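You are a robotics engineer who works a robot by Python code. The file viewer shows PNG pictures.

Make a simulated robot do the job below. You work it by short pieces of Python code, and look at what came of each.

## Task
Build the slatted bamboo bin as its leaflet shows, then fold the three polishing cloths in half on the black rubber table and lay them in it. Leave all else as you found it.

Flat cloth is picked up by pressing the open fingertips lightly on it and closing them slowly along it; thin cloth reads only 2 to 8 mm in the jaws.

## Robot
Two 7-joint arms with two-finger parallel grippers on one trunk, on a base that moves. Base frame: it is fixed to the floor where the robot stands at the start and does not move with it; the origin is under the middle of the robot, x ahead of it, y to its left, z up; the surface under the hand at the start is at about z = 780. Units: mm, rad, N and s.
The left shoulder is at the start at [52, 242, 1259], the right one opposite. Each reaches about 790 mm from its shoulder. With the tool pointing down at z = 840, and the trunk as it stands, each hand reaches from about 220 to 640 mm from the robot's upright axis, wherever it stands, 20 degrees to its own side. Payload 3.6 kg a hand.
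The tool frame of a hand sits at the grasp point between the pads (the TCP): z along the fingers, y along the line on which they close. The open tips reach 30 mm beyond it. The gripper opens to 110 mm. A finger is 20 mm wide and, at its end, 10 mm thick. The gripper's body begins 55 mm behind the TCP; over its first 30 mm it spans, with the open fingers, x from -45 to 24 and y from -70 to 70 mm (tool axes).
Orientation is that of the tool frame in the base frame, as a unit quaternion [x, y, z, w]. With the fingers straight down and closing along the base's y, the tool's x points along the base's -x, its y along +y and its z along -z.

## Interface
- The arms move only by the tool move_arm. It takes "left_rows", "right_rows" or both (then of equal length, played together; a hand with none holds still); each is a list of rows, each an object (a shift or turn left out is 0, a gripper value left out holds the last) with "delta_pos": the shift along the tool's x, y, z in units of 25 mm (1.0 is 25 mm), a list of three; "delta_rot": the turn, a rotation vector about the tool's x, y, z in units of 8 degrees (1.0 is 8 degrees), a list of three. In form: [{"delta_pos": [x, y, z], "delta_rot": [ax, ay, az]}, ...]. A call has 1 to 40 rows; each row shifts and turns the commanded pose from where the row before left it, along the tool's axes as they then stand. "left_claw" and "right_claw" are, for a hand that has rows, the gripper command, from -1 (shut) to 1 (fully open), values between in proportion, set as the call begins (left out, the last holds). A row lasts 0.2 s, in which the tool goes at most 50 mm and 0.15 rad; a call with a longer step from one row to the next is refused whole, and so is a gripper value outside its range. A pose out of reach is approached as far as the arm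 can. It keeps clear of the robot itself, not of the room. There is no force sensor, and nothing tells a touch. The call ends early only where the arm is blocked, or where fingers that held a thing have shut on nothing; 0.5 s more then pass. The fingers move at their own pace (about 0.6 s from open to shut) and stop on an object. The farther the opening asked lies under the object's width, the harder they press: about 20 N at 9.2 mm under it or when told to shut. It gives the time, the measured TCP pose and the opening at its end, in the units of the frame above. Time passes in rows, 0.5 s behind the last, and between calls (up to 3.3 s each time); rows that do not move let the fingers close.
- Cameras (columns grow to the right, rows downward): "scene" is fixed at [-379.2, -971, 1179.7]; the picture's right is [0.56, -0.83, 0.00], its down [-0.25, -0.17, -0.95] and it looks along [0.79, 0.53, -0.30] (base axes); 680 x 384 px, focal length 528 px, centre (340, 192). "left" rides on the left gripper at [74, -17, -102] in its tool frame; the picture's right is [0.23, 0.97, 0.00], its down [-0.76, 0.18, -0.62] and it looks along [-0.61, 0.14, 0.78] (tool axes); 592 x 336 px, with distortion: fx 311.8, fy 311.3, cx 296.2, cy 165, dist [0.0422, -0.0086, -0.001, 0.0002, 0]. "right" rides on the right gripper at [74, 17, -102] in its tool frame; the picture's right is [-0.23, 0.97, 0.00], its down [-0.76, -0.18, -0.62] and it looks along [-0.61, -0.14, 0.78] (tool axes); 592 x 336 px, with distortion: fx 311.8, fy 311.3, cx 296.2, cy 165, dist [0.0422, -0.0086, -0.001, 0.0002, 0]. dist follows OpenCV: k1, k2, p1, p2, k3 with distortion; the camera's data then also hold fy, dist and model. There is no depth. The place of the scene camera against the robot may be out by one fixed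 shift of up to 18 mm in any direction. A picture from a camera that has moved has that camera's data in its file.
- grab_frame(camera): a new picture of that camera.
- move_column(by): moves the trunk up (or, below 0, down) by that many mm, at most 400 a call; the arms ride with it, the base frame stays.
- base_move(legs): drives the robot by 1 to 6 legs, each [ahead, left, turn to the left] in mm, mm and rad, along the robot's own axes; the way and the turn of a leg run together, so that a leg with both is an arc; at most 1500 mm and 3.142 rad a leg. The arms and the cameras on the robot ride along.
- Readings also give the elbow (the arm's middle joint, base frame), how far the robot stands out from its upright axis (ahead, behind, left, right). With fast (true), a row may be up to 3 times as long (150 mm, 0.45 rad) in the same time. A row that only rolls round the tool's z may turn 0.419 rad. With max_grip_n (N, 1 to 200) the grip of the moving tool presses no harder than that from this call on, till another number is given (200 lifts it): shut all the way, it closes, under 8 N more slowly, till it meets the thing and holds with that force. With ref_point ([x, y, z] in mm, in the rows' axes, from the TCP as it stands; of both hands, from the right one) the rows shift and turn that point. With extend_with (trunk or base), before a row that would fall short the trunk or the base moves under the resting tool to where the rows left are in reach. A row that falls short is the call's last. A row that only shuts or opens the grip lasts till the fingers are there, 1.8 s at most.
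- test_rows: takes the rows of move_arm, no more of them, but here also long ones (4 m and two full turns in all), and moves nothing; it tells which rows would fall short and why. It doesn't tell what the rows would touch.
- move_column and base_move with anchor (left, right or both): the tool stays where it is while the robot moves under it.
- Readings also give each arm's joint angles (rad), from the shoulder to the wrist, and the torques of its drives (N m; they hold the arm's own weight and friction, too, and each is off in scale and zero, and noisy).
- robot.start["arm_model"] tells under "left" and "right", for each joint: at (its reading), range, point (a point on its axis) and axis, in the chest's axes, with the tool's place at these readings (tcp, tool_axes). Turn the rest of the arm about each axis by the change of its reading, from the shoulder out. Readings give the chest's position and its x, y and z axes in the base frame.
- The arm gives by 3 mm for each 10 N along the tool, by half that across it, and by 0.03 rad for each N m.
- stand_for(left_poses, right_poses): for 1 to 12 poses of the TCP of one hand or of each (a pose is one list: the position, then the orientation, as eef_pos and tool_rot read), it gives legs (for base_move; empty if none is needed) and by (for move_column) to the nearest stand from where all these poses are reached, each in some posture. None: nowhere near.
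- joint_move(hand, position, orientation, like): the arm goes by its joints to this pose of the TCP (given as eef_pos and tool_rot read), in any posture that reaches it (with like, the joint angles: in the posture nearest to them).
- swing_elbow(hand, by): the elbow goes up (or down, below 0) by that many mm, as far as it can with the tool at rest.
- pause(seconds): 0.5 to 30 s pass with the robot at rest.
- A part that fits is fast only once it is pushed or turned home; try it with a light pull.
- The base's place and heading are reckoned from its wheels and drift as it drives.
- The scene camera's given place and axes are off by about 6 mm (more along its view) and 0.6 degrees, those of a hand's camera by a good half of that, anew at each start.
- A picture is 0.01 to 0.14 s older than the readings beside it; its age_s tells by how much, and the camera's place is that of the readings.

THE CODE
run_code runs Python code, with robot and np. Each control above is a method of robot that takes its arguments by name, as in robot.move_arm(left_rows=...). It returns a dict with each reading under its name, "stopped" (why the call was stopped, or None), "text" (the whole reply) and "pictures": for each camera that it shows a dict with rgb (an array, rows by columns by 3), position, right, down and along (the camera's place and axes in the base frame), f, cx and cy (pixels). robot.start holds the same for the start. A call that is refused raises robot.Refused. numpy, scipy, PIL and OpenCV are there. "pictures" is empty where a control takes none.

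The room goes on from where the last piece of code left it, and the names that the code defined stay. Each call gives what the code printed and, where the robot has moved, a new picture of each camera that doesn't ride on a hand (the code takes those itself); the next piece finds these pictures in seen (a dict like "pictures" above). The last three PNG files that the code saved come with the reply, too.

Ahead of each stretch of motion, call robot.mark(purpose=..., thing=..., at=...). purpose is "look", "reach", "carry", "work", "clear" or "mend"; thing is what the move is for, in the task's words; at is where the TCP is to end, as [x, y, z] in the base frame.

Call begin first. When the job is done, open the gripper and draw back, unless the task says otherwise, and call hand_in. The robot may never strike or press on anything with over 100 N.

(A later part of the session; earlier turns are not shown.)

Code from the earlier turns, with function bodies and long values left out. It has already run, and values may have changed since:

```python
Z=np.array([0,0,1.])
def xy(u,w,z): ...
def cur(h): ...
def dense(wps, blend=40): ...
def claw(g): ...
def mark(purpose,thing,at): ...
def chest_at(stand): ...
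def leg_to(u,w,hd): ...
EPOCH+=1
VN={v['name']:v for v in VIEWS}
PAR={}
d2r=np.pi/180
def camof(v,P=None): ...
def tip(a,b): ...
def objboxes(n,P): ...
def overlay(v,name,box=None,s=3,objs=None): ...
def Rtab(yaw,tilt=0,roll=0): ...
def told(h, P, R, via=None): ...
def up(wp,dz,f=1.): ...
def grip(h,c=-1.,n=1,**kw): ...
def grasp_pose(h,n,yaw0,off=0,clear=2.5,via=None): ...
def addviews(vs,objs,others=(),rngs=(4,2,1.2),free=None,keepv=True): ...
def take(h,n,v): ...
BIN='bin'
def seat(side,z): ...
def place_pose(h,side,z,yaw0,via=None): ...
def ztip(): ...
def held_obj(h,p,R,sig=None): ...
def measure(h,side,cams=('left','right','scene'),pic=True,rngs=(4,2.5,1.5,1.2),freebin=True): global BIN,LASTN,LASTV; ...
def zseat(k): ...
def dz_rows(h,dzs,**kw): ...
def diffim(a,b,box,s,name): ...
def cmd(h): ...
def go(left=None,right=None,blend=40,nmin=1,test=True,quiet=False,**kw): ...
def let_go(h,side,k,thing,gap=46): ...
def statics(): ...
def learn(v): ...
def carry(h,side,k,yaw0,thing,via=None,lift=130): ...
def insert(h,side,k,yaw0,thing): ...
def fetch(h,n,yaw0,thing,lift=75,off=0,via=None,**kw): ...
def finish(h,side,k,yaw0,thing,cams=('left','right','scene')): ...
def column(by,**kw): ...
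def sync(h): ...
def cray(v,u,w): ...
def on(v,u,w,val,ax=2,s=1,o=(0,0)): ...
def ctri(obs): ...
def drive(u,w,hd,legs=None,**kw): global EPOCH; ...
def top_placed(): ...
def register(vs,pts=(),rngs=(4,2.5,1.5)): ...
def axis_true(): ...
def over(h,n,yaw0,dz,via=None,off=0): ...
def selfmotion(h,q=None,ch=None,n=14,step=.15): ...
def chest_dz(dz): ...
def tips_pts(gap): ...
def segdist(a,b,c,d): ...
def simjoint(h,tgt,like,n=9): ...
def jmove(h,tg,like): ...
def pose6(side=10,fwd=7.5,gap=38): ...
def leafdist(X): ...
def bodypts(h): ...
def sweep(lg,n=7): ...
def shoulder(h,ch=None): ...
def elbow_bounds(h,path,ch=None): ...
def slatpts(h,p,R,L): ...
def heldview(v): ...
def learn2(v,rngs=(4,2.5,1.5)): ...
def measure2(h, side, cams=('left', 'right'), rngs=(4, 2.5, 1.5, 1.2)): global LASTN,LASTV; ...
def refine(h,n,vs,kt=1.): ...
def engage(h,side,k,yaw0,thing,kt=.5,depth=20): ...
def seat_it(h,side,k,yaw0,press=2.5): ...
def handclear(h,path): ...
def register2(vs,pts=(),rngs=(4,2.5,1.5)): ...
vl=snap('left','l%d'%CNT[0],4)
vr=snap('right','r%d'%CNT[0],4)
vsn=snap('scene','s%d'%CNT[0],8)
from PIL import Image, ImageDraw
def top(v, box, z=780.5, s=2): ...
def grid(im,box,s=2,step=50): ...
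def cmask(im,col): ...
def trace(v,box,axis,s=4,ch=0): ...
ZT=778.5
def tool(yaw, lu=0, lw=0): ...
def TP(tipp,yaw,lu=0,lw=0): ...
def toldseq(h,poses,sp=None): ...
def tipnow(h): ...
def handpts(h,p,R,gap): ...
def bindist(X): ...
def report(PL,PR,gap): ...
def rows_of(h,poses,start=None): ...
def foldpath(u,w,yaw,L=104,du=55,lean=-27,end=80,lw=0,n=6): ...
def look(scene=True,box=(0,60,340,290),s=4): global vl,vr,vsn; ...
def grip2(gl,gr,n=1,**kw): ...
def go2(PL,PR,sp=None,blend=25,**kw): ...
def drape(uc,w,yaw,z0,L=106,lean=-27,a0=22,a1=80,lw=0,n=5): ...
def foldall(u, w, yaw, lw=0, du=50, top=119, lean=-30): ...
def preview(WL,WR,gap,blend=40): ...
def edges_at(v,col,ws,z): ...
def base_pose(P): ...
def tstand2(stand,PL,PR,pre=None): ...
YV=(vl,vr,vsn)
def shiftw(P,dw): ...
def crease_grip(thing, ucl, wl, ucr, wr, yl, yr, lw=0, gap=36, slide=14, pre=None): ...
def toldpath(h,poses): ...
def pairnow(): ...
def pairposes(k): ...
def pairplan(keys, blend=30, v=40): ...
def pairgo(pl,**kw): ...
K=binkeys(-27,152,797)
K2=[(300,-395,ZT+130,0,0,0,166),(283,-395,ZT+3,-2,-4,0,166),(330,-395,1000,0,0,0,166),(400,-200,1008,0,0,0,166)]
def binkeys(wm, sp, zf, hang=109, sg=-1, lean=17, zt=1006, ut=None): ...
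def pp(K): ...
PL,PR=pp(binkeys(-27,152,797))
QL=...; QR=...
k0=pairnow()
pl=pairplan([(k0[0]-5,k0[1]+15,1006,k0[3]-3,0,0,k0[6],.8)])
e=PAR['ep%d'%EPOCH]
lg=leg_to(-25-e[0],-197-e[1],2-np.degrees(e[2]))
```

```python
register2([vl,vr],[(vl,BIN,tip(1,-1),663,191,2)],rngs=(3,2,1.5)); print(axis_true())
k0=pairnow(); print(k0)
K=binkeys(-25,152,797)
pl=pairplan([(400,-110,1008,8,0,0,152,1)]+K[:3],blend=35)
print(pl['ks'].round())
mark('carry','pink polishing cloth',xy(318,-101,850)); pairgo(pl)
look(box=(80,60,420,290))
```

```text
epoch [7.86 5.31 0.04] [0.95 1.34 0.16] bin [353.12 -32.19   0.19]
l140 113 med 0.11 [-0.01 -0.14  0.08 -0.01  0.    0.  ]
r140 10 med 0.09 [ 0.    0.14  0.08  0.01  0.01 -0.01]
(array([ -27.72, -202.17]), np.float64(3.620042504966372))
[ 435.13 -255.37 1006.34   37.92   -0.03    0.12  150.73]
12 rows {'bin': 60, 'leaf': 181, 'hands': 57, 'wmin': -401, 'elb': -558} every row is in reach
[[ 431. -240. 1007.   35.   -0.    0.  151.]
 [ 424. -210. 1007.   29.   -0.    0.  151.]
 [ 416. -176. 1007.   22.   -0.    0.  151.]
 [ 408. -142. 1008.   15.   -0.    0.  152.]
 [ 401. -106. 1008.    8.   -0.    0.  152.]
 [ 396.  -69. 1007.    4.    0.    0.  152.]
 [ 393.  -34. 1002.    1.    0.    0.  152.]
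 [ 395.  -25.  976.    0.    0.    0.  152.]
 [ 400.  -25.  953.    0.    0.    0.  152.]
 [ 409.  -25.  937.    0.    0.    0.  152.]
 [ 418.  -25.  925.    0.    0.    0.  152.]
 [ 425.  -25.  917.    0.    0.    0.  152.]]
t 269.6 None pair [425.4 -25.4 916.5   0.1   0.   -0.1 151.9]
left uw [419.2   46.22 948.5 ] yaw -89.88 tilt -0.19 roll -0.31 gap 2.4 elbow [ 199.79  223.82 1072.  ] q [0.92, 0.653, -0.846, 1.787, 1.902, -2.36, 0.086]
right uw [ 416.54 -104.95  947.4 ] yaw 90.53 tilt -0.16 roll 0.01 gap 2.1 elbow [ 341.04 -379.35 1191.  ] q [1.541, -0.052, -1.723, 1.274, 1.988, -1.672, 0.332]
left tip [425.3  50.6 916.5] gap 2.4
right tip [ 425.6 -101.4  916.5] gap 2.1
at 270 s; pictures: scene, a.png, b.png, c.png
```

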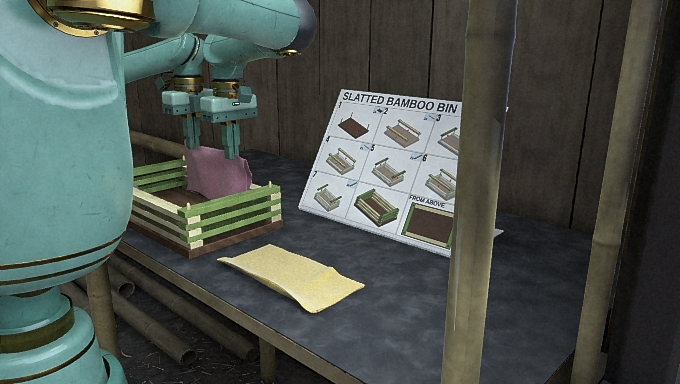

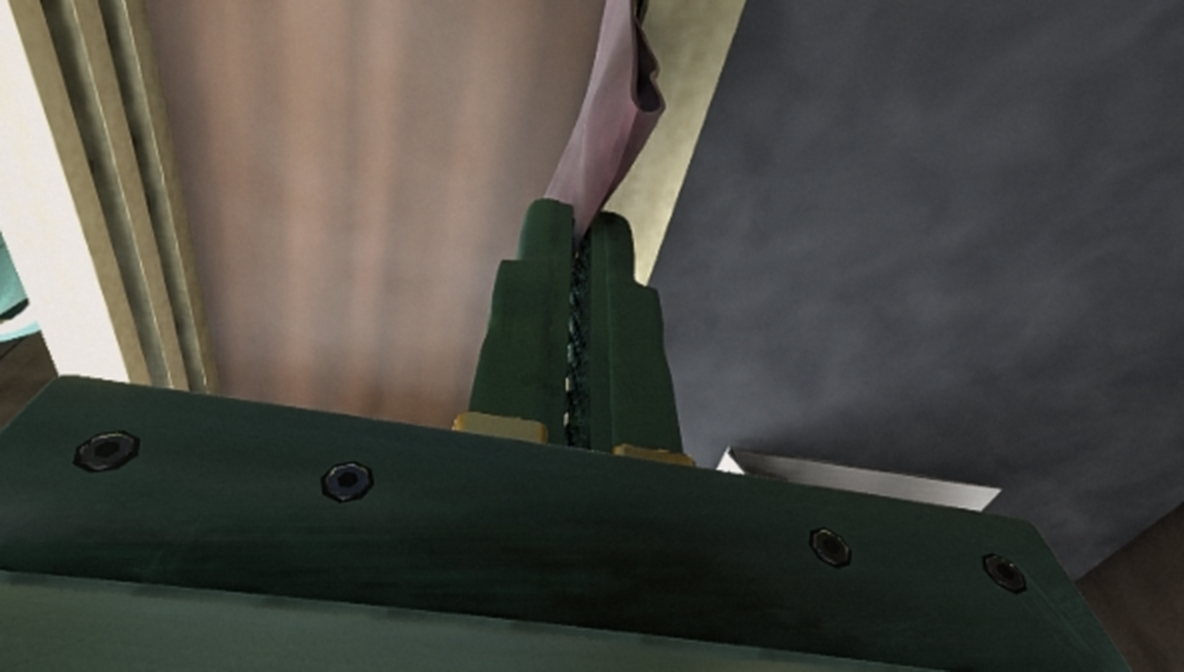

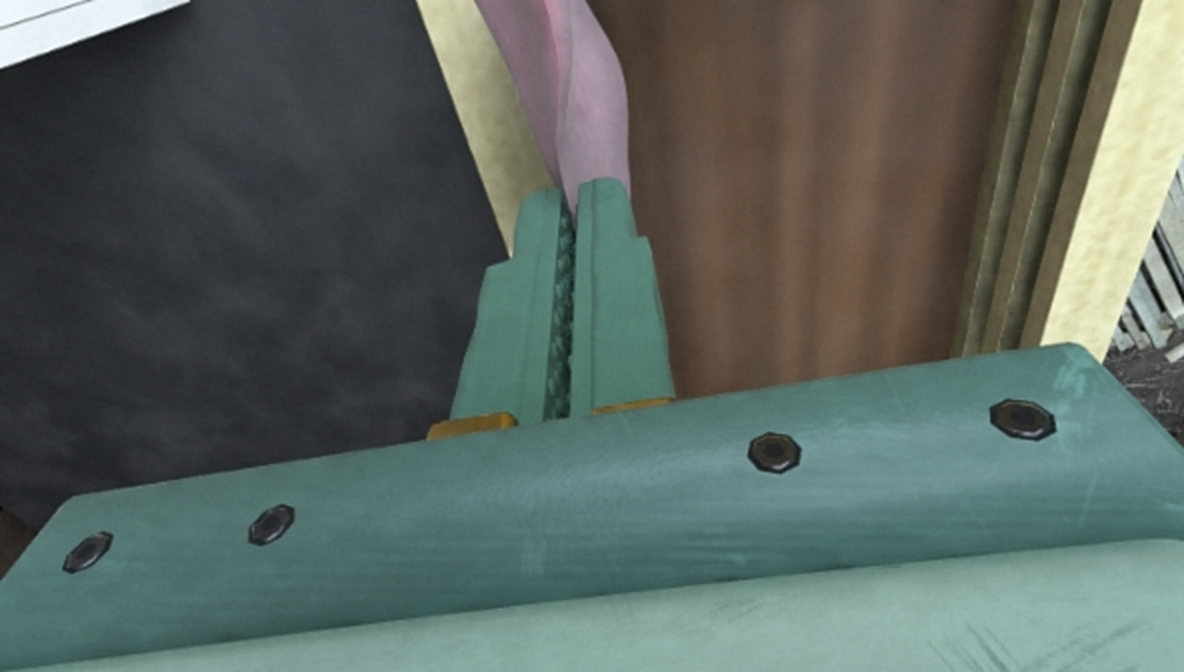

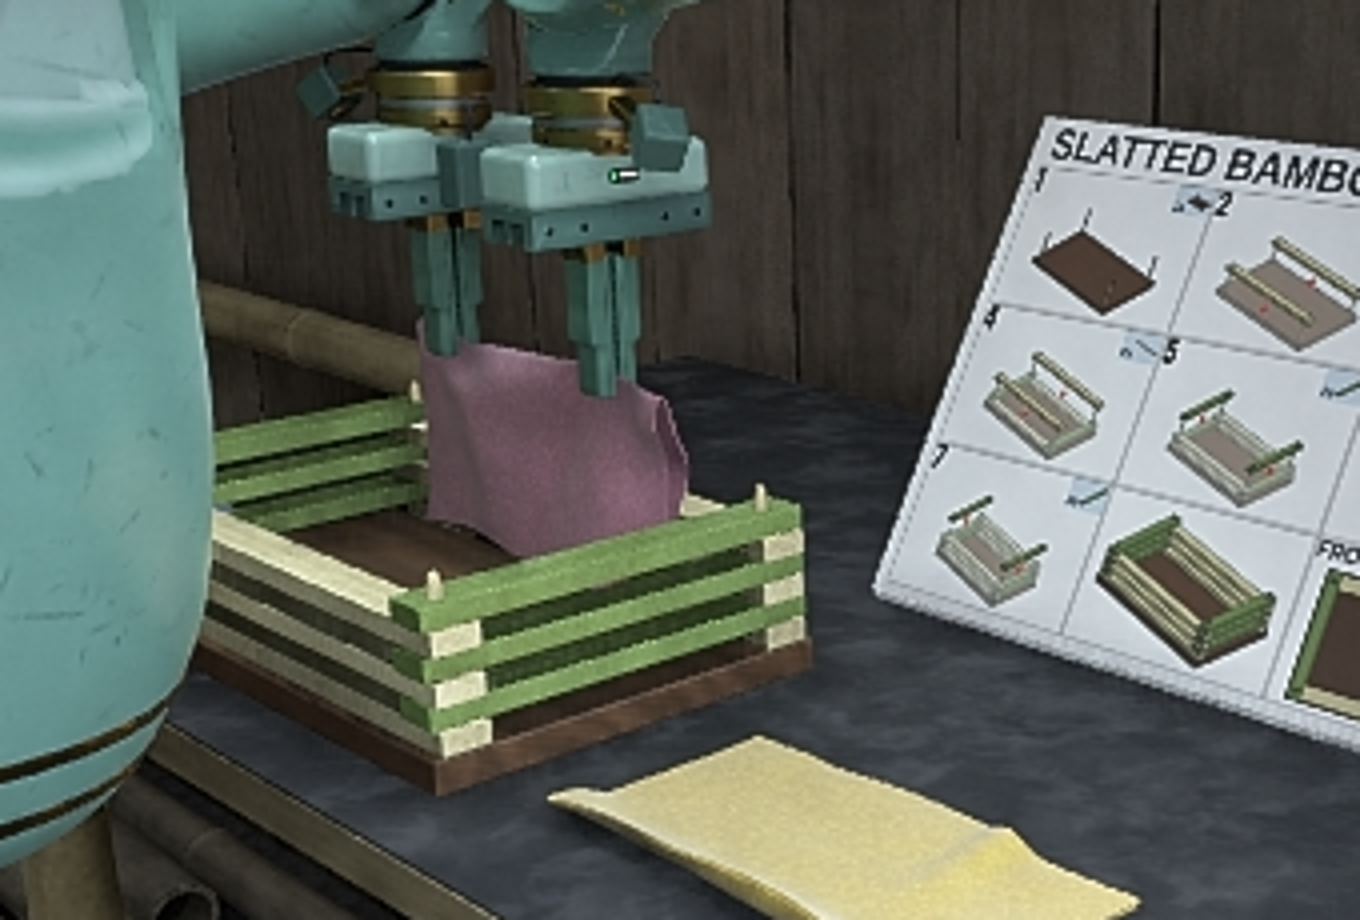

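```python
register2([vl,vr],rngs=(3,2,1.5)); print(pairnow())
pl=pairplan(K[3:],blend=12)
print(pl['ks'].round()); assert pl['bin']>9
mark('carry','pink polishing cloth',xy(309,-101,850)); pairgo(pl)
look(box=(80,60,420,290))
```

```text
epoch [ 8.13  6.4  -0.08] [0.76 1.14 0.11] bin [353.13 -32.14   0.2 ]
l141 74 med 0.11 [ 0.16  0.   -0.09 -0.   -0.01  0.  ]
r141 77 med 0.11 [ 0.1   0.    0.09 -0.   -0.    0.01]
[426.13 -25.21 916.52   0.05   0.03  -0.03 152.08]
9 rows {'bin': 18, 'leaf': 187, 'hands': 58, 'wmin': -201, 'elb': -394} every row is in reach
[[415. -25. 906.   0.  -2.  -0. 152.]
 [402. -25. 895.   0.  -4.  -0. 152.]
 [388. -25. 886.   0.  -6.   0. 152.]
 [374. -25. 876.   0.  -8.   0. 152.]
 [361. -25. 866.   0. -10.   0. 152.]
 [348. -25. 855.   0. -12.   0. 152.]
 [336. -25. 843.   0. -14.   0. 152.]
 [325. -25. 830.   0. -16.   0. 152.]
 [318. -25. 821.   0. -17.   0. 152.]]
t 272.2 None pair [318.1 -25.  820.8  -0.  -17.1   0.1 151.9]
left uw [302.78  46.41 851.3 ] yaw -89.79 tilt -0.24 roll -17.60 gap 2.4 elbow [  49.32  258.41 1014.9 ] q [0.253, 0.822, -0.719, 2.248, 1.044, -1.838, -0.105]
right uw [ 299.76 -105.13  850.7 ] yaw 90.31 tilt -0.22 roll 17.07 gap 2.1 elbow [ 325.63 -358.65 1147.1 ] q [1.422, -0.133, -2.026, 1.676, 1.445, -1.587, 0.967]
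left tip [318.1  51.  820.9] gap 2.4
right tip [ 318.  -101.   820.8] gap 2.1
at 272 s; pictures: scene, a.png, b.png, c.png
```

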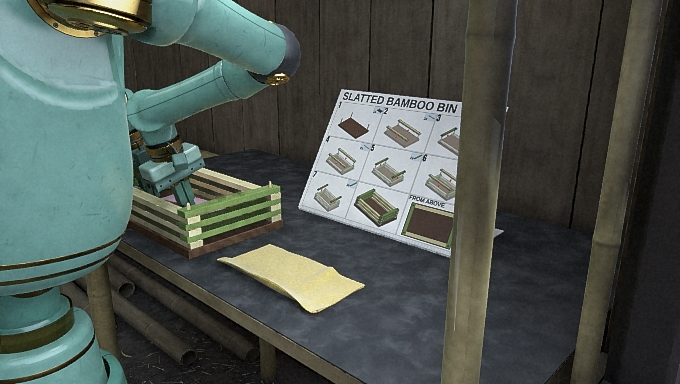

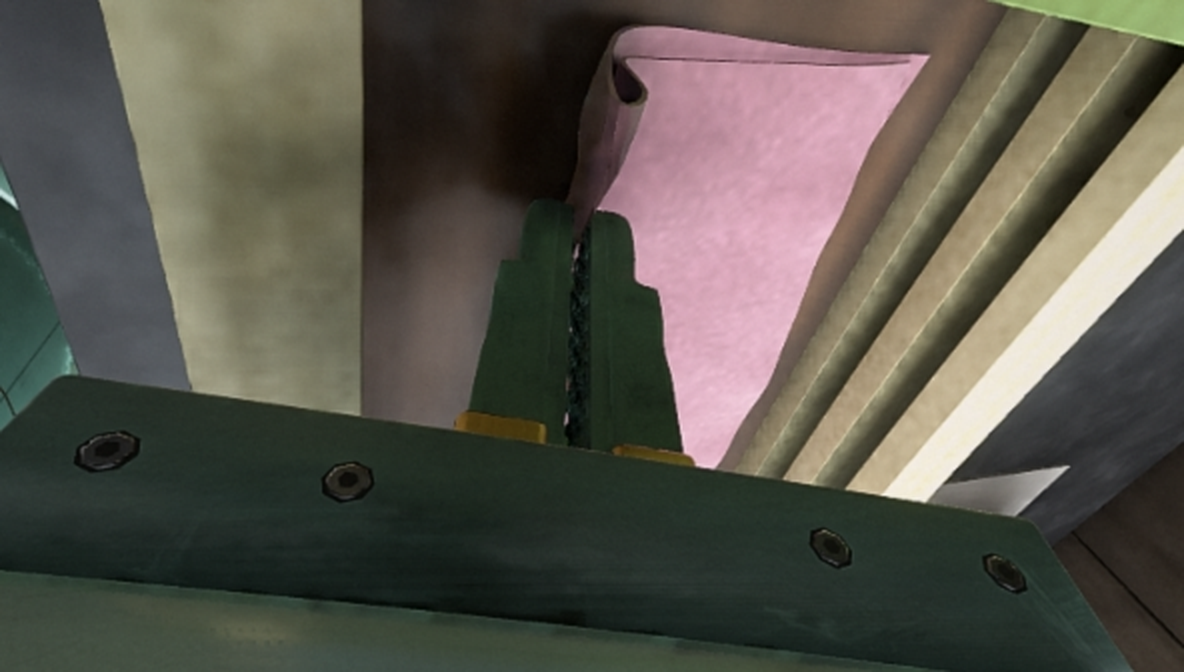

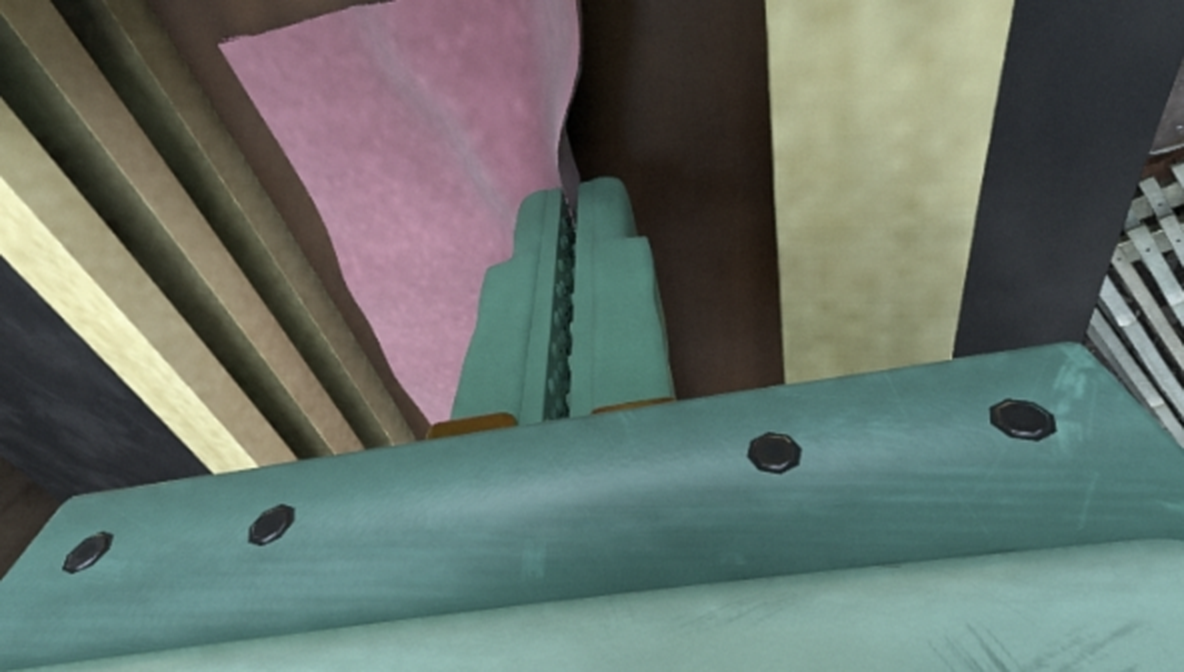

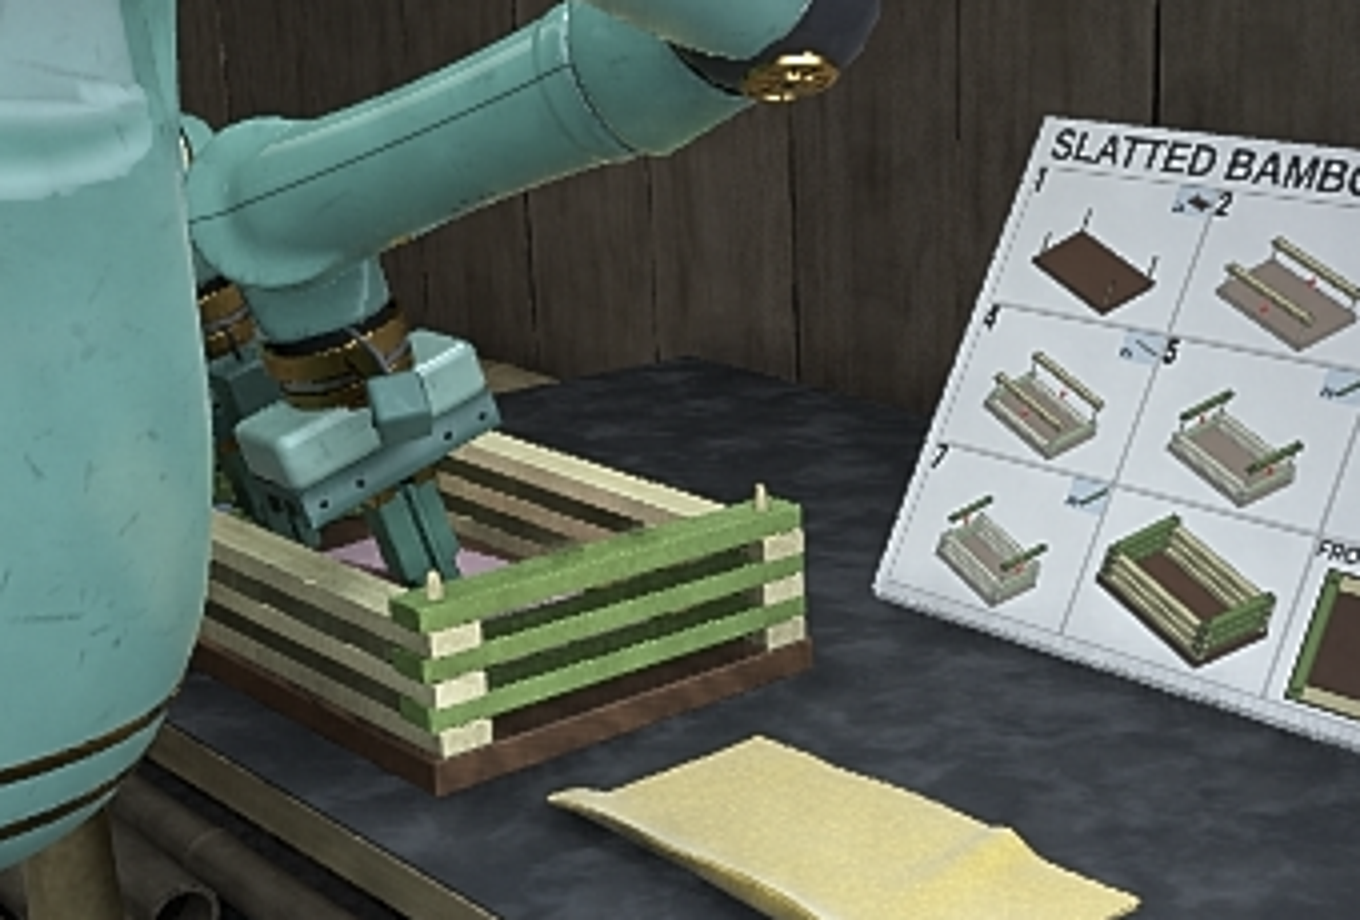

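```python
mark('clear','pink polishing cloth',cur('right')[0]+Z*95)
grip2(claw(20),claw(20))
pl=pairplan([(311,-25,858,0,-15,0,152,.6),(325,-30,915,0,0,0,156,.9)],blend=20)
assert pl['bin']>8
pairgo(pl)
look(box=(80,60,420,290))
b=(240,470,-220,160)
I=Image.new('RGB',(380*3,230*3*2))
I.paste(grid(top(vl,b,z=801,s=3),b,3,20),(0,0)); I.paste(grid(top(vr,b,z=801,s=3),b,3,20),(0,690)); I.save('c.png')
```

```text
gaps 20.3 20.3 None t 273.0
5 rows {'bin': 13, 'leaf': 244, 'hands': 58, 'wmin': -208, 'elb': -401} every row is in reach
t 274.5 None pair [325.1 -30.1 914.9  -0.1  -0.   -0.1 155.6]
left uw [318.56  42.78 946.4 ] yaw -89.88 tilt -0.20 roll -0.47 gap 20.3 elbow [ 145.2   265.63 1068.  ] q [0.752, 0.836, -0.84, 2.203, 1.95, -2.363, 0.321]
right uw [ 315.43 -112.41  945.9 ] yaw 90.44 tilt -0.07 roll 0.09 gap 20.3 elbow [ 344.15 -392.93 1199.8 ] q [1.581, -0.009, -1.796, 1.688, 1.934, -1.63, 0.691]
left tip [325.2  47.7 914.7] gap 20.3
right tip [ 325.  -107.9  915.2] gap 20.3
at 274 s; pictures: scene, a.png, b.png, c.png
```

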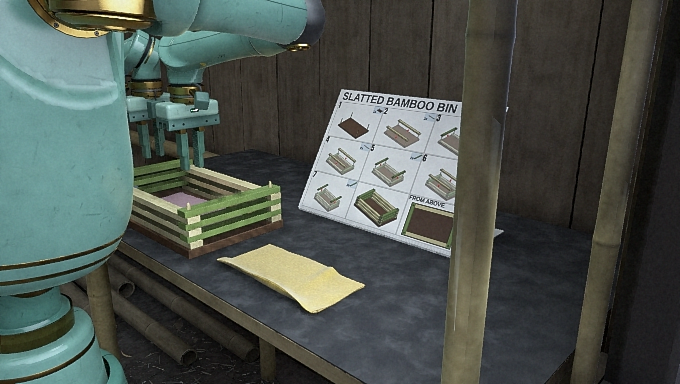

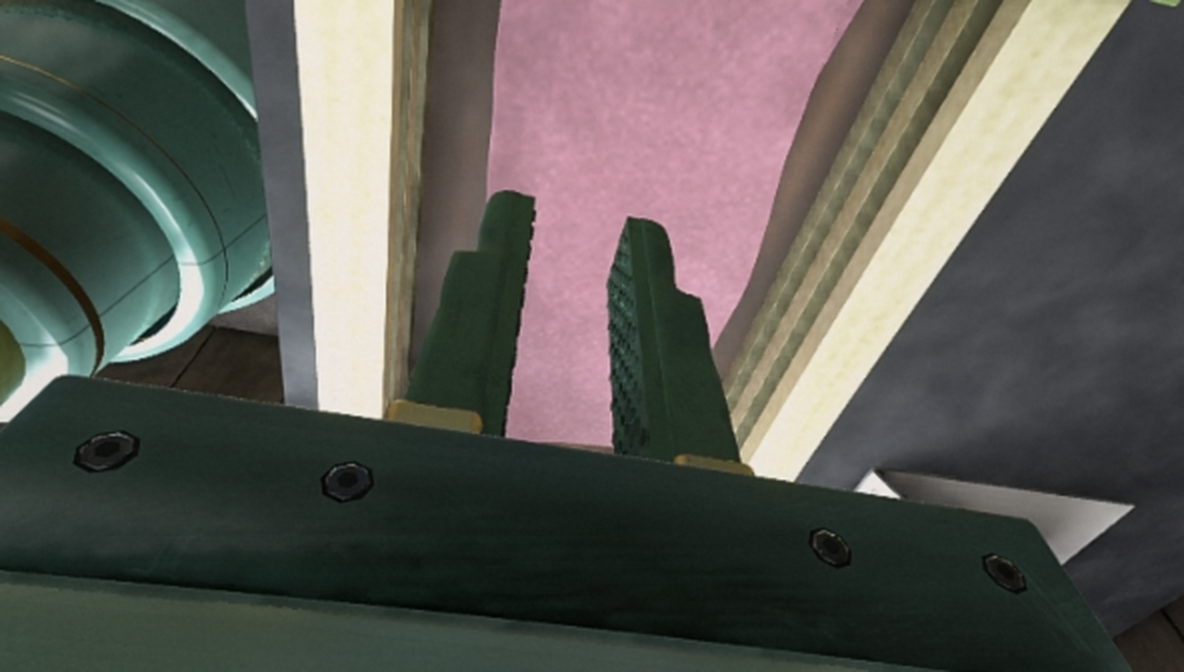

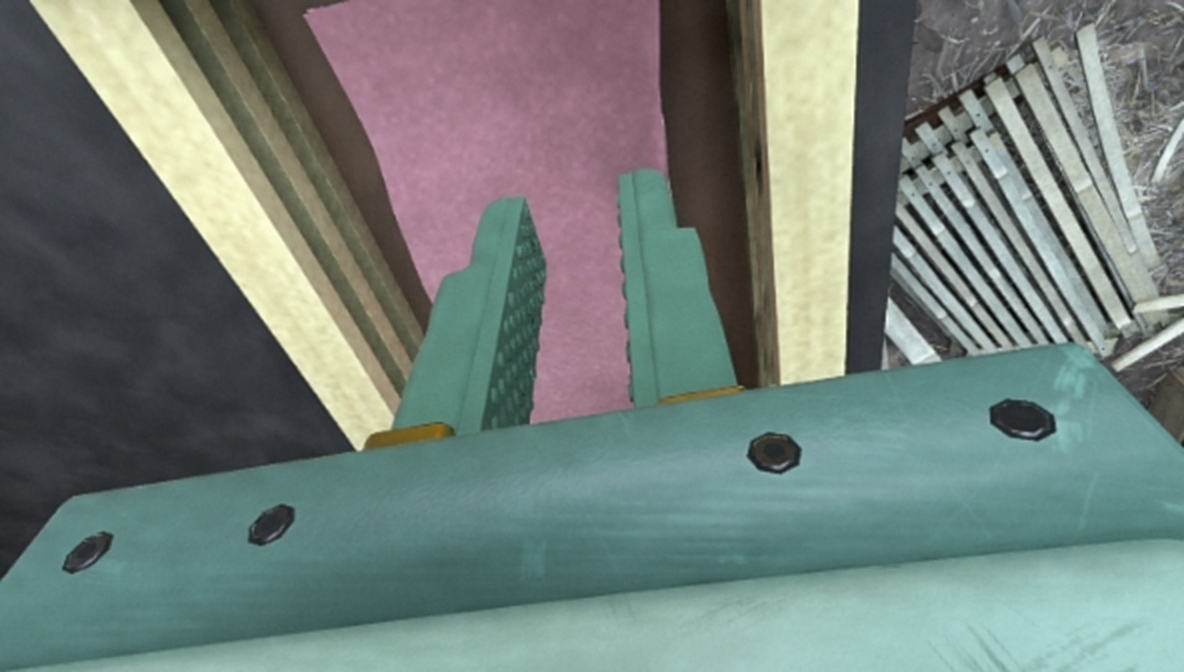

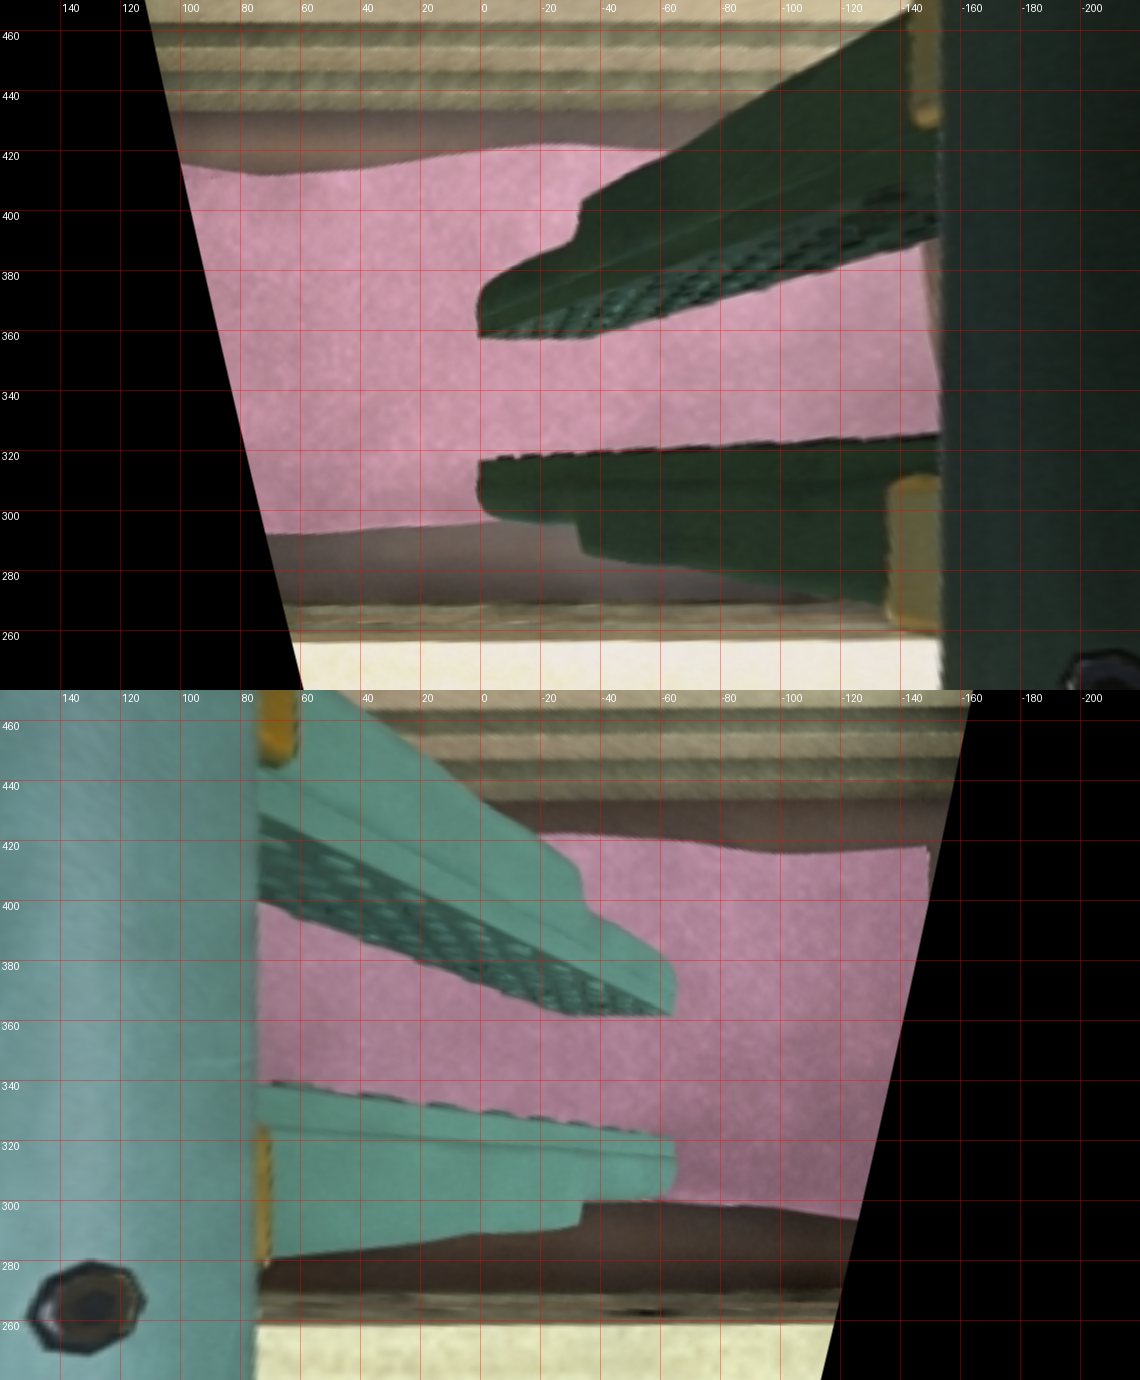

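```python
b=(230,420,-550,-240)
I=Image.new('RGB',(310*3*2,190*3*2))
for i,v in enumerate([VN['l140'],VN['r140'],YV[0],vsn]): I.paste(grid(top(v,b,z=789,s=3),b,3,20),((i%2)*930,(i//2)*570)); print(camof(v)[0].round())
I.save('a.png')
```

```text
[ 331. -144. 1137.]
[ 510. -382. 1139.]
[ 267. -174. 1039.]
[ -218. -1018.  1188.]
at 274 s; pictures: a.png
```

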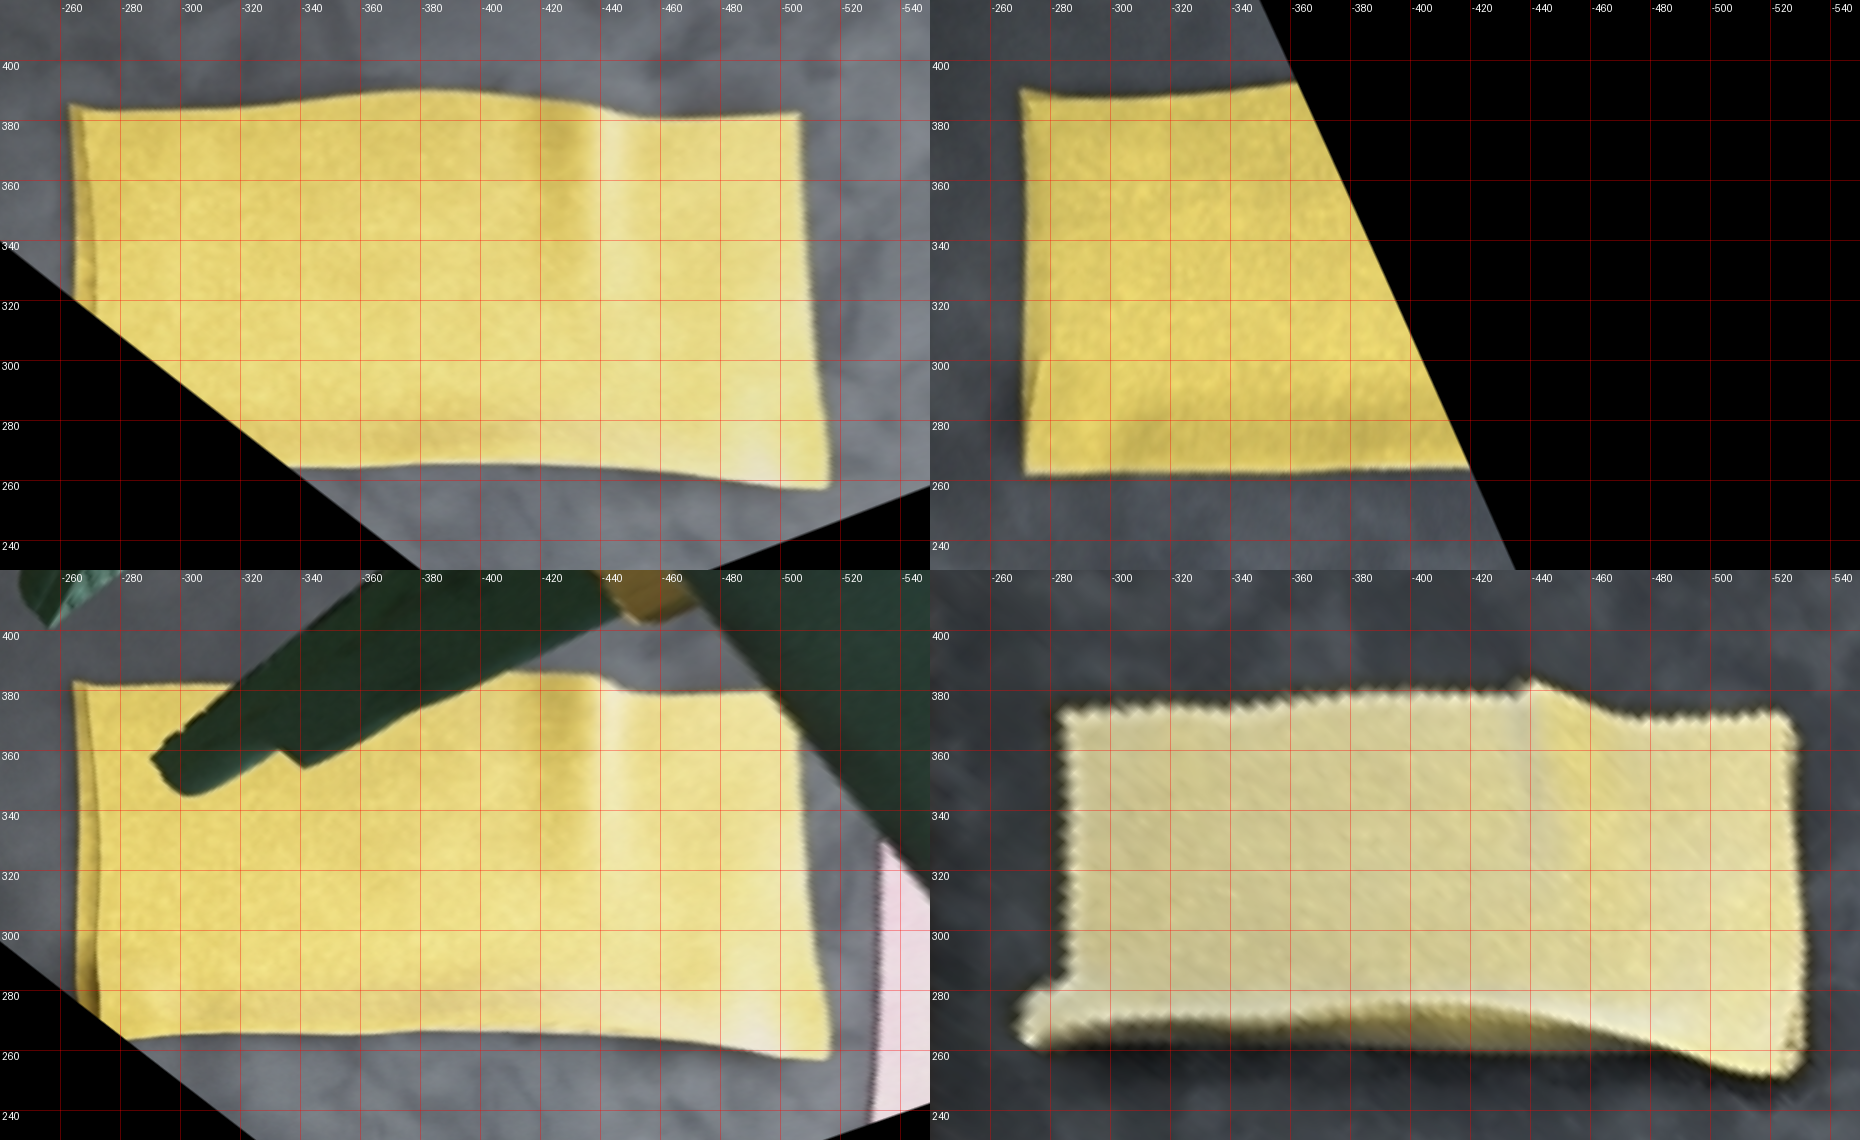

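```python
def crease_grip(ucl,wl,ucr,wr,yl,yr,lw=0,gap=36,slide=14,pre=None):
    zl=ZT+1.7+1.6*lw/9; zr=ZT+0.2+1.6*lw/9; W_={}
    for h,uc,w,y,z in(('left',ucl,wl,yl,zl),('right',ucr,wr,yr,zr)):
        u=uc-6+gap/2
        P=list((pre or {}).get(h,[]))+[TP((u,w,z+22),y,-4,lw),TP((u,w,z),y,-4,lw),TP((u+slide,w,z),y,-4,lw)]
        W_[h]=toldseq(h,P,[1]*(len(P)-3)+[.8,.25,.16])
    return W_['left'],W_['right']
def rounded(W_,i,r=35,start=None):
    # round waypoint i only (the last corners stay sharp)
    a=(W_[i-1] if i else start)[:2]; D=dense([a,W_[i],W_[i+1]],r); n1=max(3,int(np.linalg.norm(W_[i][0]-a[0])/3))
    c=[d for d in D if np.linalg.norm(d[0]-W_[i][0])<r*1.01]; c=[c[j] for j in np.linspace(0,len(c)-1,5).round().astype(int)]
    return W_[:i]+[(d[0],d[1],W_[i][2]) for d in c]+W_[i+1:]
WL,WR=crease_grip(265,-312,261,-474,-91,89,pre=dict(left=[TP((284,-300,912),-91,-2)],right=[TP((280,-462,912),89,-2)]))
WL=rounded(WL,0,50,cmd('left'));WR=rounded(WR,0,50,cmd('right'))
o=preview(WL,WR,36,3); assert o['bin']>18 and o['hands']>40
mark('reach','yellow polishing cloth',WR[-1][0])
go(left=WL,right=WR,blend=3,left_claw=claw(36),right_claw=claw(36))
look(box=(120,120,460,350)); V1=(vl,vr)
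grip2(-1,-1,max_grip_n=15)
look(box=(120,120,460,350))
I=Image.new('RGB',(1184,672))
for i,v in enumerate(V1+(vl,vr)): I.paste(Image.fromarray(v['rgb'].astype(np.uint8)),((i%2)*592,(i//2)*336))
I.save('c.png')
```

```text
17 {'bin': 26, 'leaf': 242, 'hands': 61, 'wmin': -574, 'elb': -726} every row is in reach
rows 16 t 278.1
left uw [ 281.77 -318.65  813.  ] yaw -91.02 tilt -0.35 roll -3.87 gap 37.1 elbow [ 207.55  -36.18 1008.  ] q [0.801, -0.192, -1.461, 1.367, 1.26, -1.988, 0.482]
right uw [ 276.06 -478.52  810.2 ] yaw 89.45 tilt -0.20 roll 3.43 gap 37.1 elbow [ 191.07 -705.63 1161.8 ] q [1.264, 1.134, -2.035, 2.178, 1.129, -1.211, 0.155]
   err [-1.81 -1.44  1.87] [0.23, 0.29, -0.26] tq [11.13, -8.0, 4.44, 3.13, -0.99, 0.17, -0.08]
   err [-1.05 -0.31  1.1 ] [-0.13, 0.47, -0.01] tq [11.63, 1.03, 4.2, 1.39, -0.53, 0.59, 0.11]
left tip [ 289.  -313.2  782. ] gap 37.1
right tip [ 285.7 -474.4  779.8] gap 37.1
gaps 5.9 10.5 None t 279.9
left tip [ 289.2 -313.5  783.4] gap 5.9
right tip [ 286.1 -472.9  779.9] gap 10.5
at 280 s; pictures: scene, a.png, b.png, c.png
```

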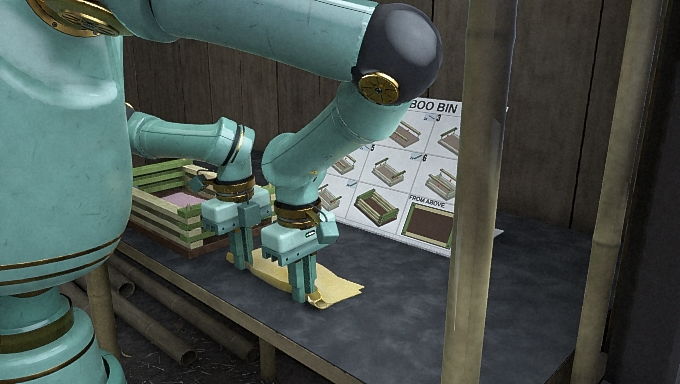

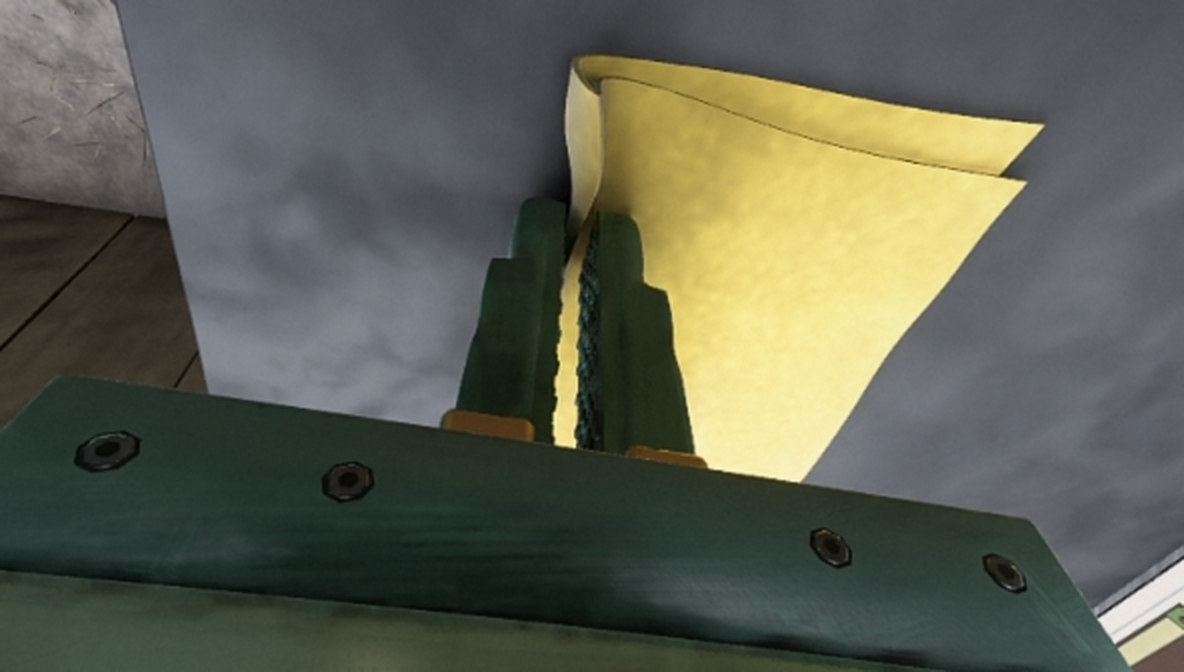

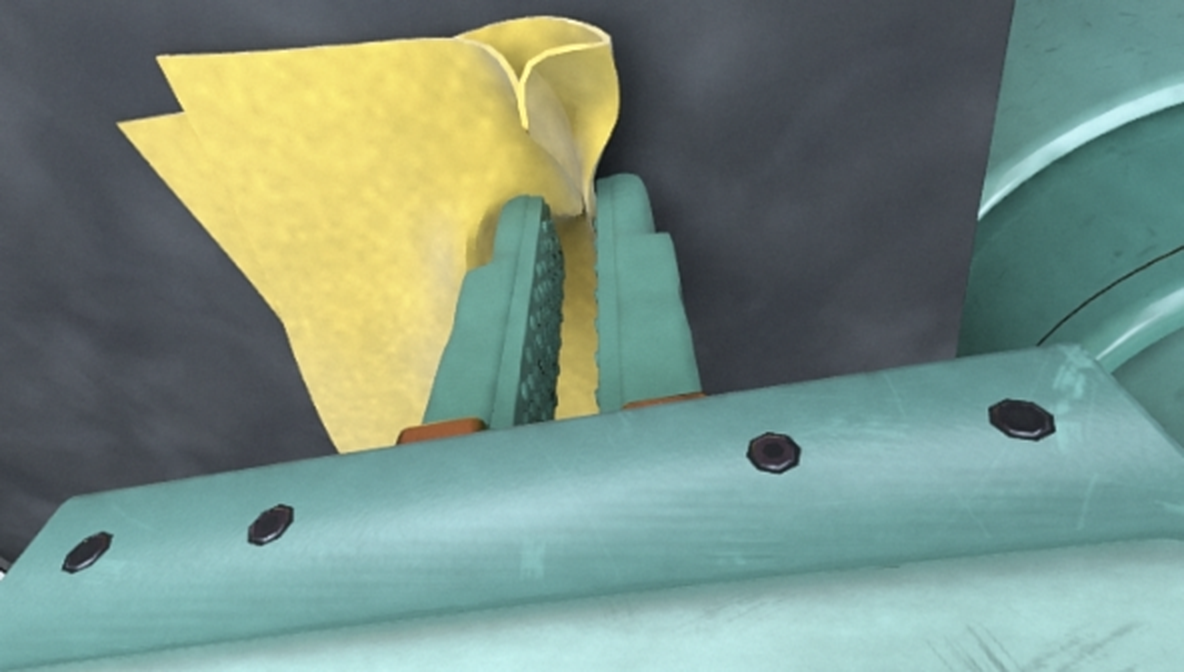

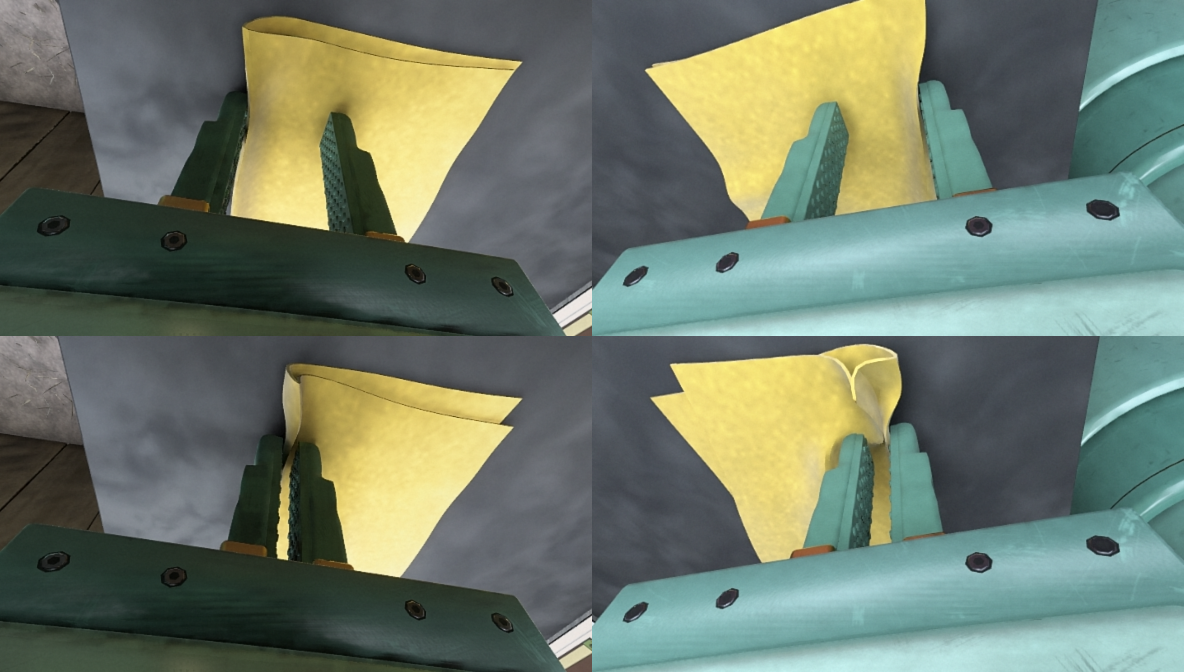

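```python
k0=pairnow(); print(k0)
pl=pairplan([(k0[0]+8,k0[1],ZT+40,k0[3],-2,0,k0[6],.45),(k0[0]+45,k0[1],ZT+110,0,0,0,k0[6],.6),(k0[0]+62,k0[1]+5,1006,0,0,0,k0[6],.8)])
assert pl['bin']>18
mark('carry','yellow polishing cloth',xy(395,-112,855))
pairgo(pl)
look(box=(150,60,490,330))
```

```text
[ 287.62 -393.15  781.68   -1.12   -4.18   -0.1   159.43]
11 rows {'bin': 42, 'leaf': 247, 'hands': 65, 'wmin': -573, 'elb': -718} every row is in reach
t 282.4 None pair [ 349.5 -388.2 1006.4    0.2   -0.1    0.   159. ]
left uw [ 343.26 -314.26 1038.2 ] yaw -89.88 tilt 0.15 roll -0.17 gap 2.4 elbow [ 300.95  -37.37 1154.  ] q [1.374, -0.216, -1.29, 1.459, 2.112, -2.375, 0.841]
right uw [ 342.65 -472.49 1037.  ] yaw 90.44 tilt -0.15 roll 0.17 gap 2.8 elbow [ 189.81 -715.96 1258.1 ] q [1.897, 1.21, -1.852, 2.274, 2.126, -1.766, 0.084]
left tip [ 349.1 -308.7 1006.5] gap 2.4
right tip [ 349.8 -467.7 1006.3] gap 2.8
at 283 s; pictures: scene, a.png, b.png, c.png
```

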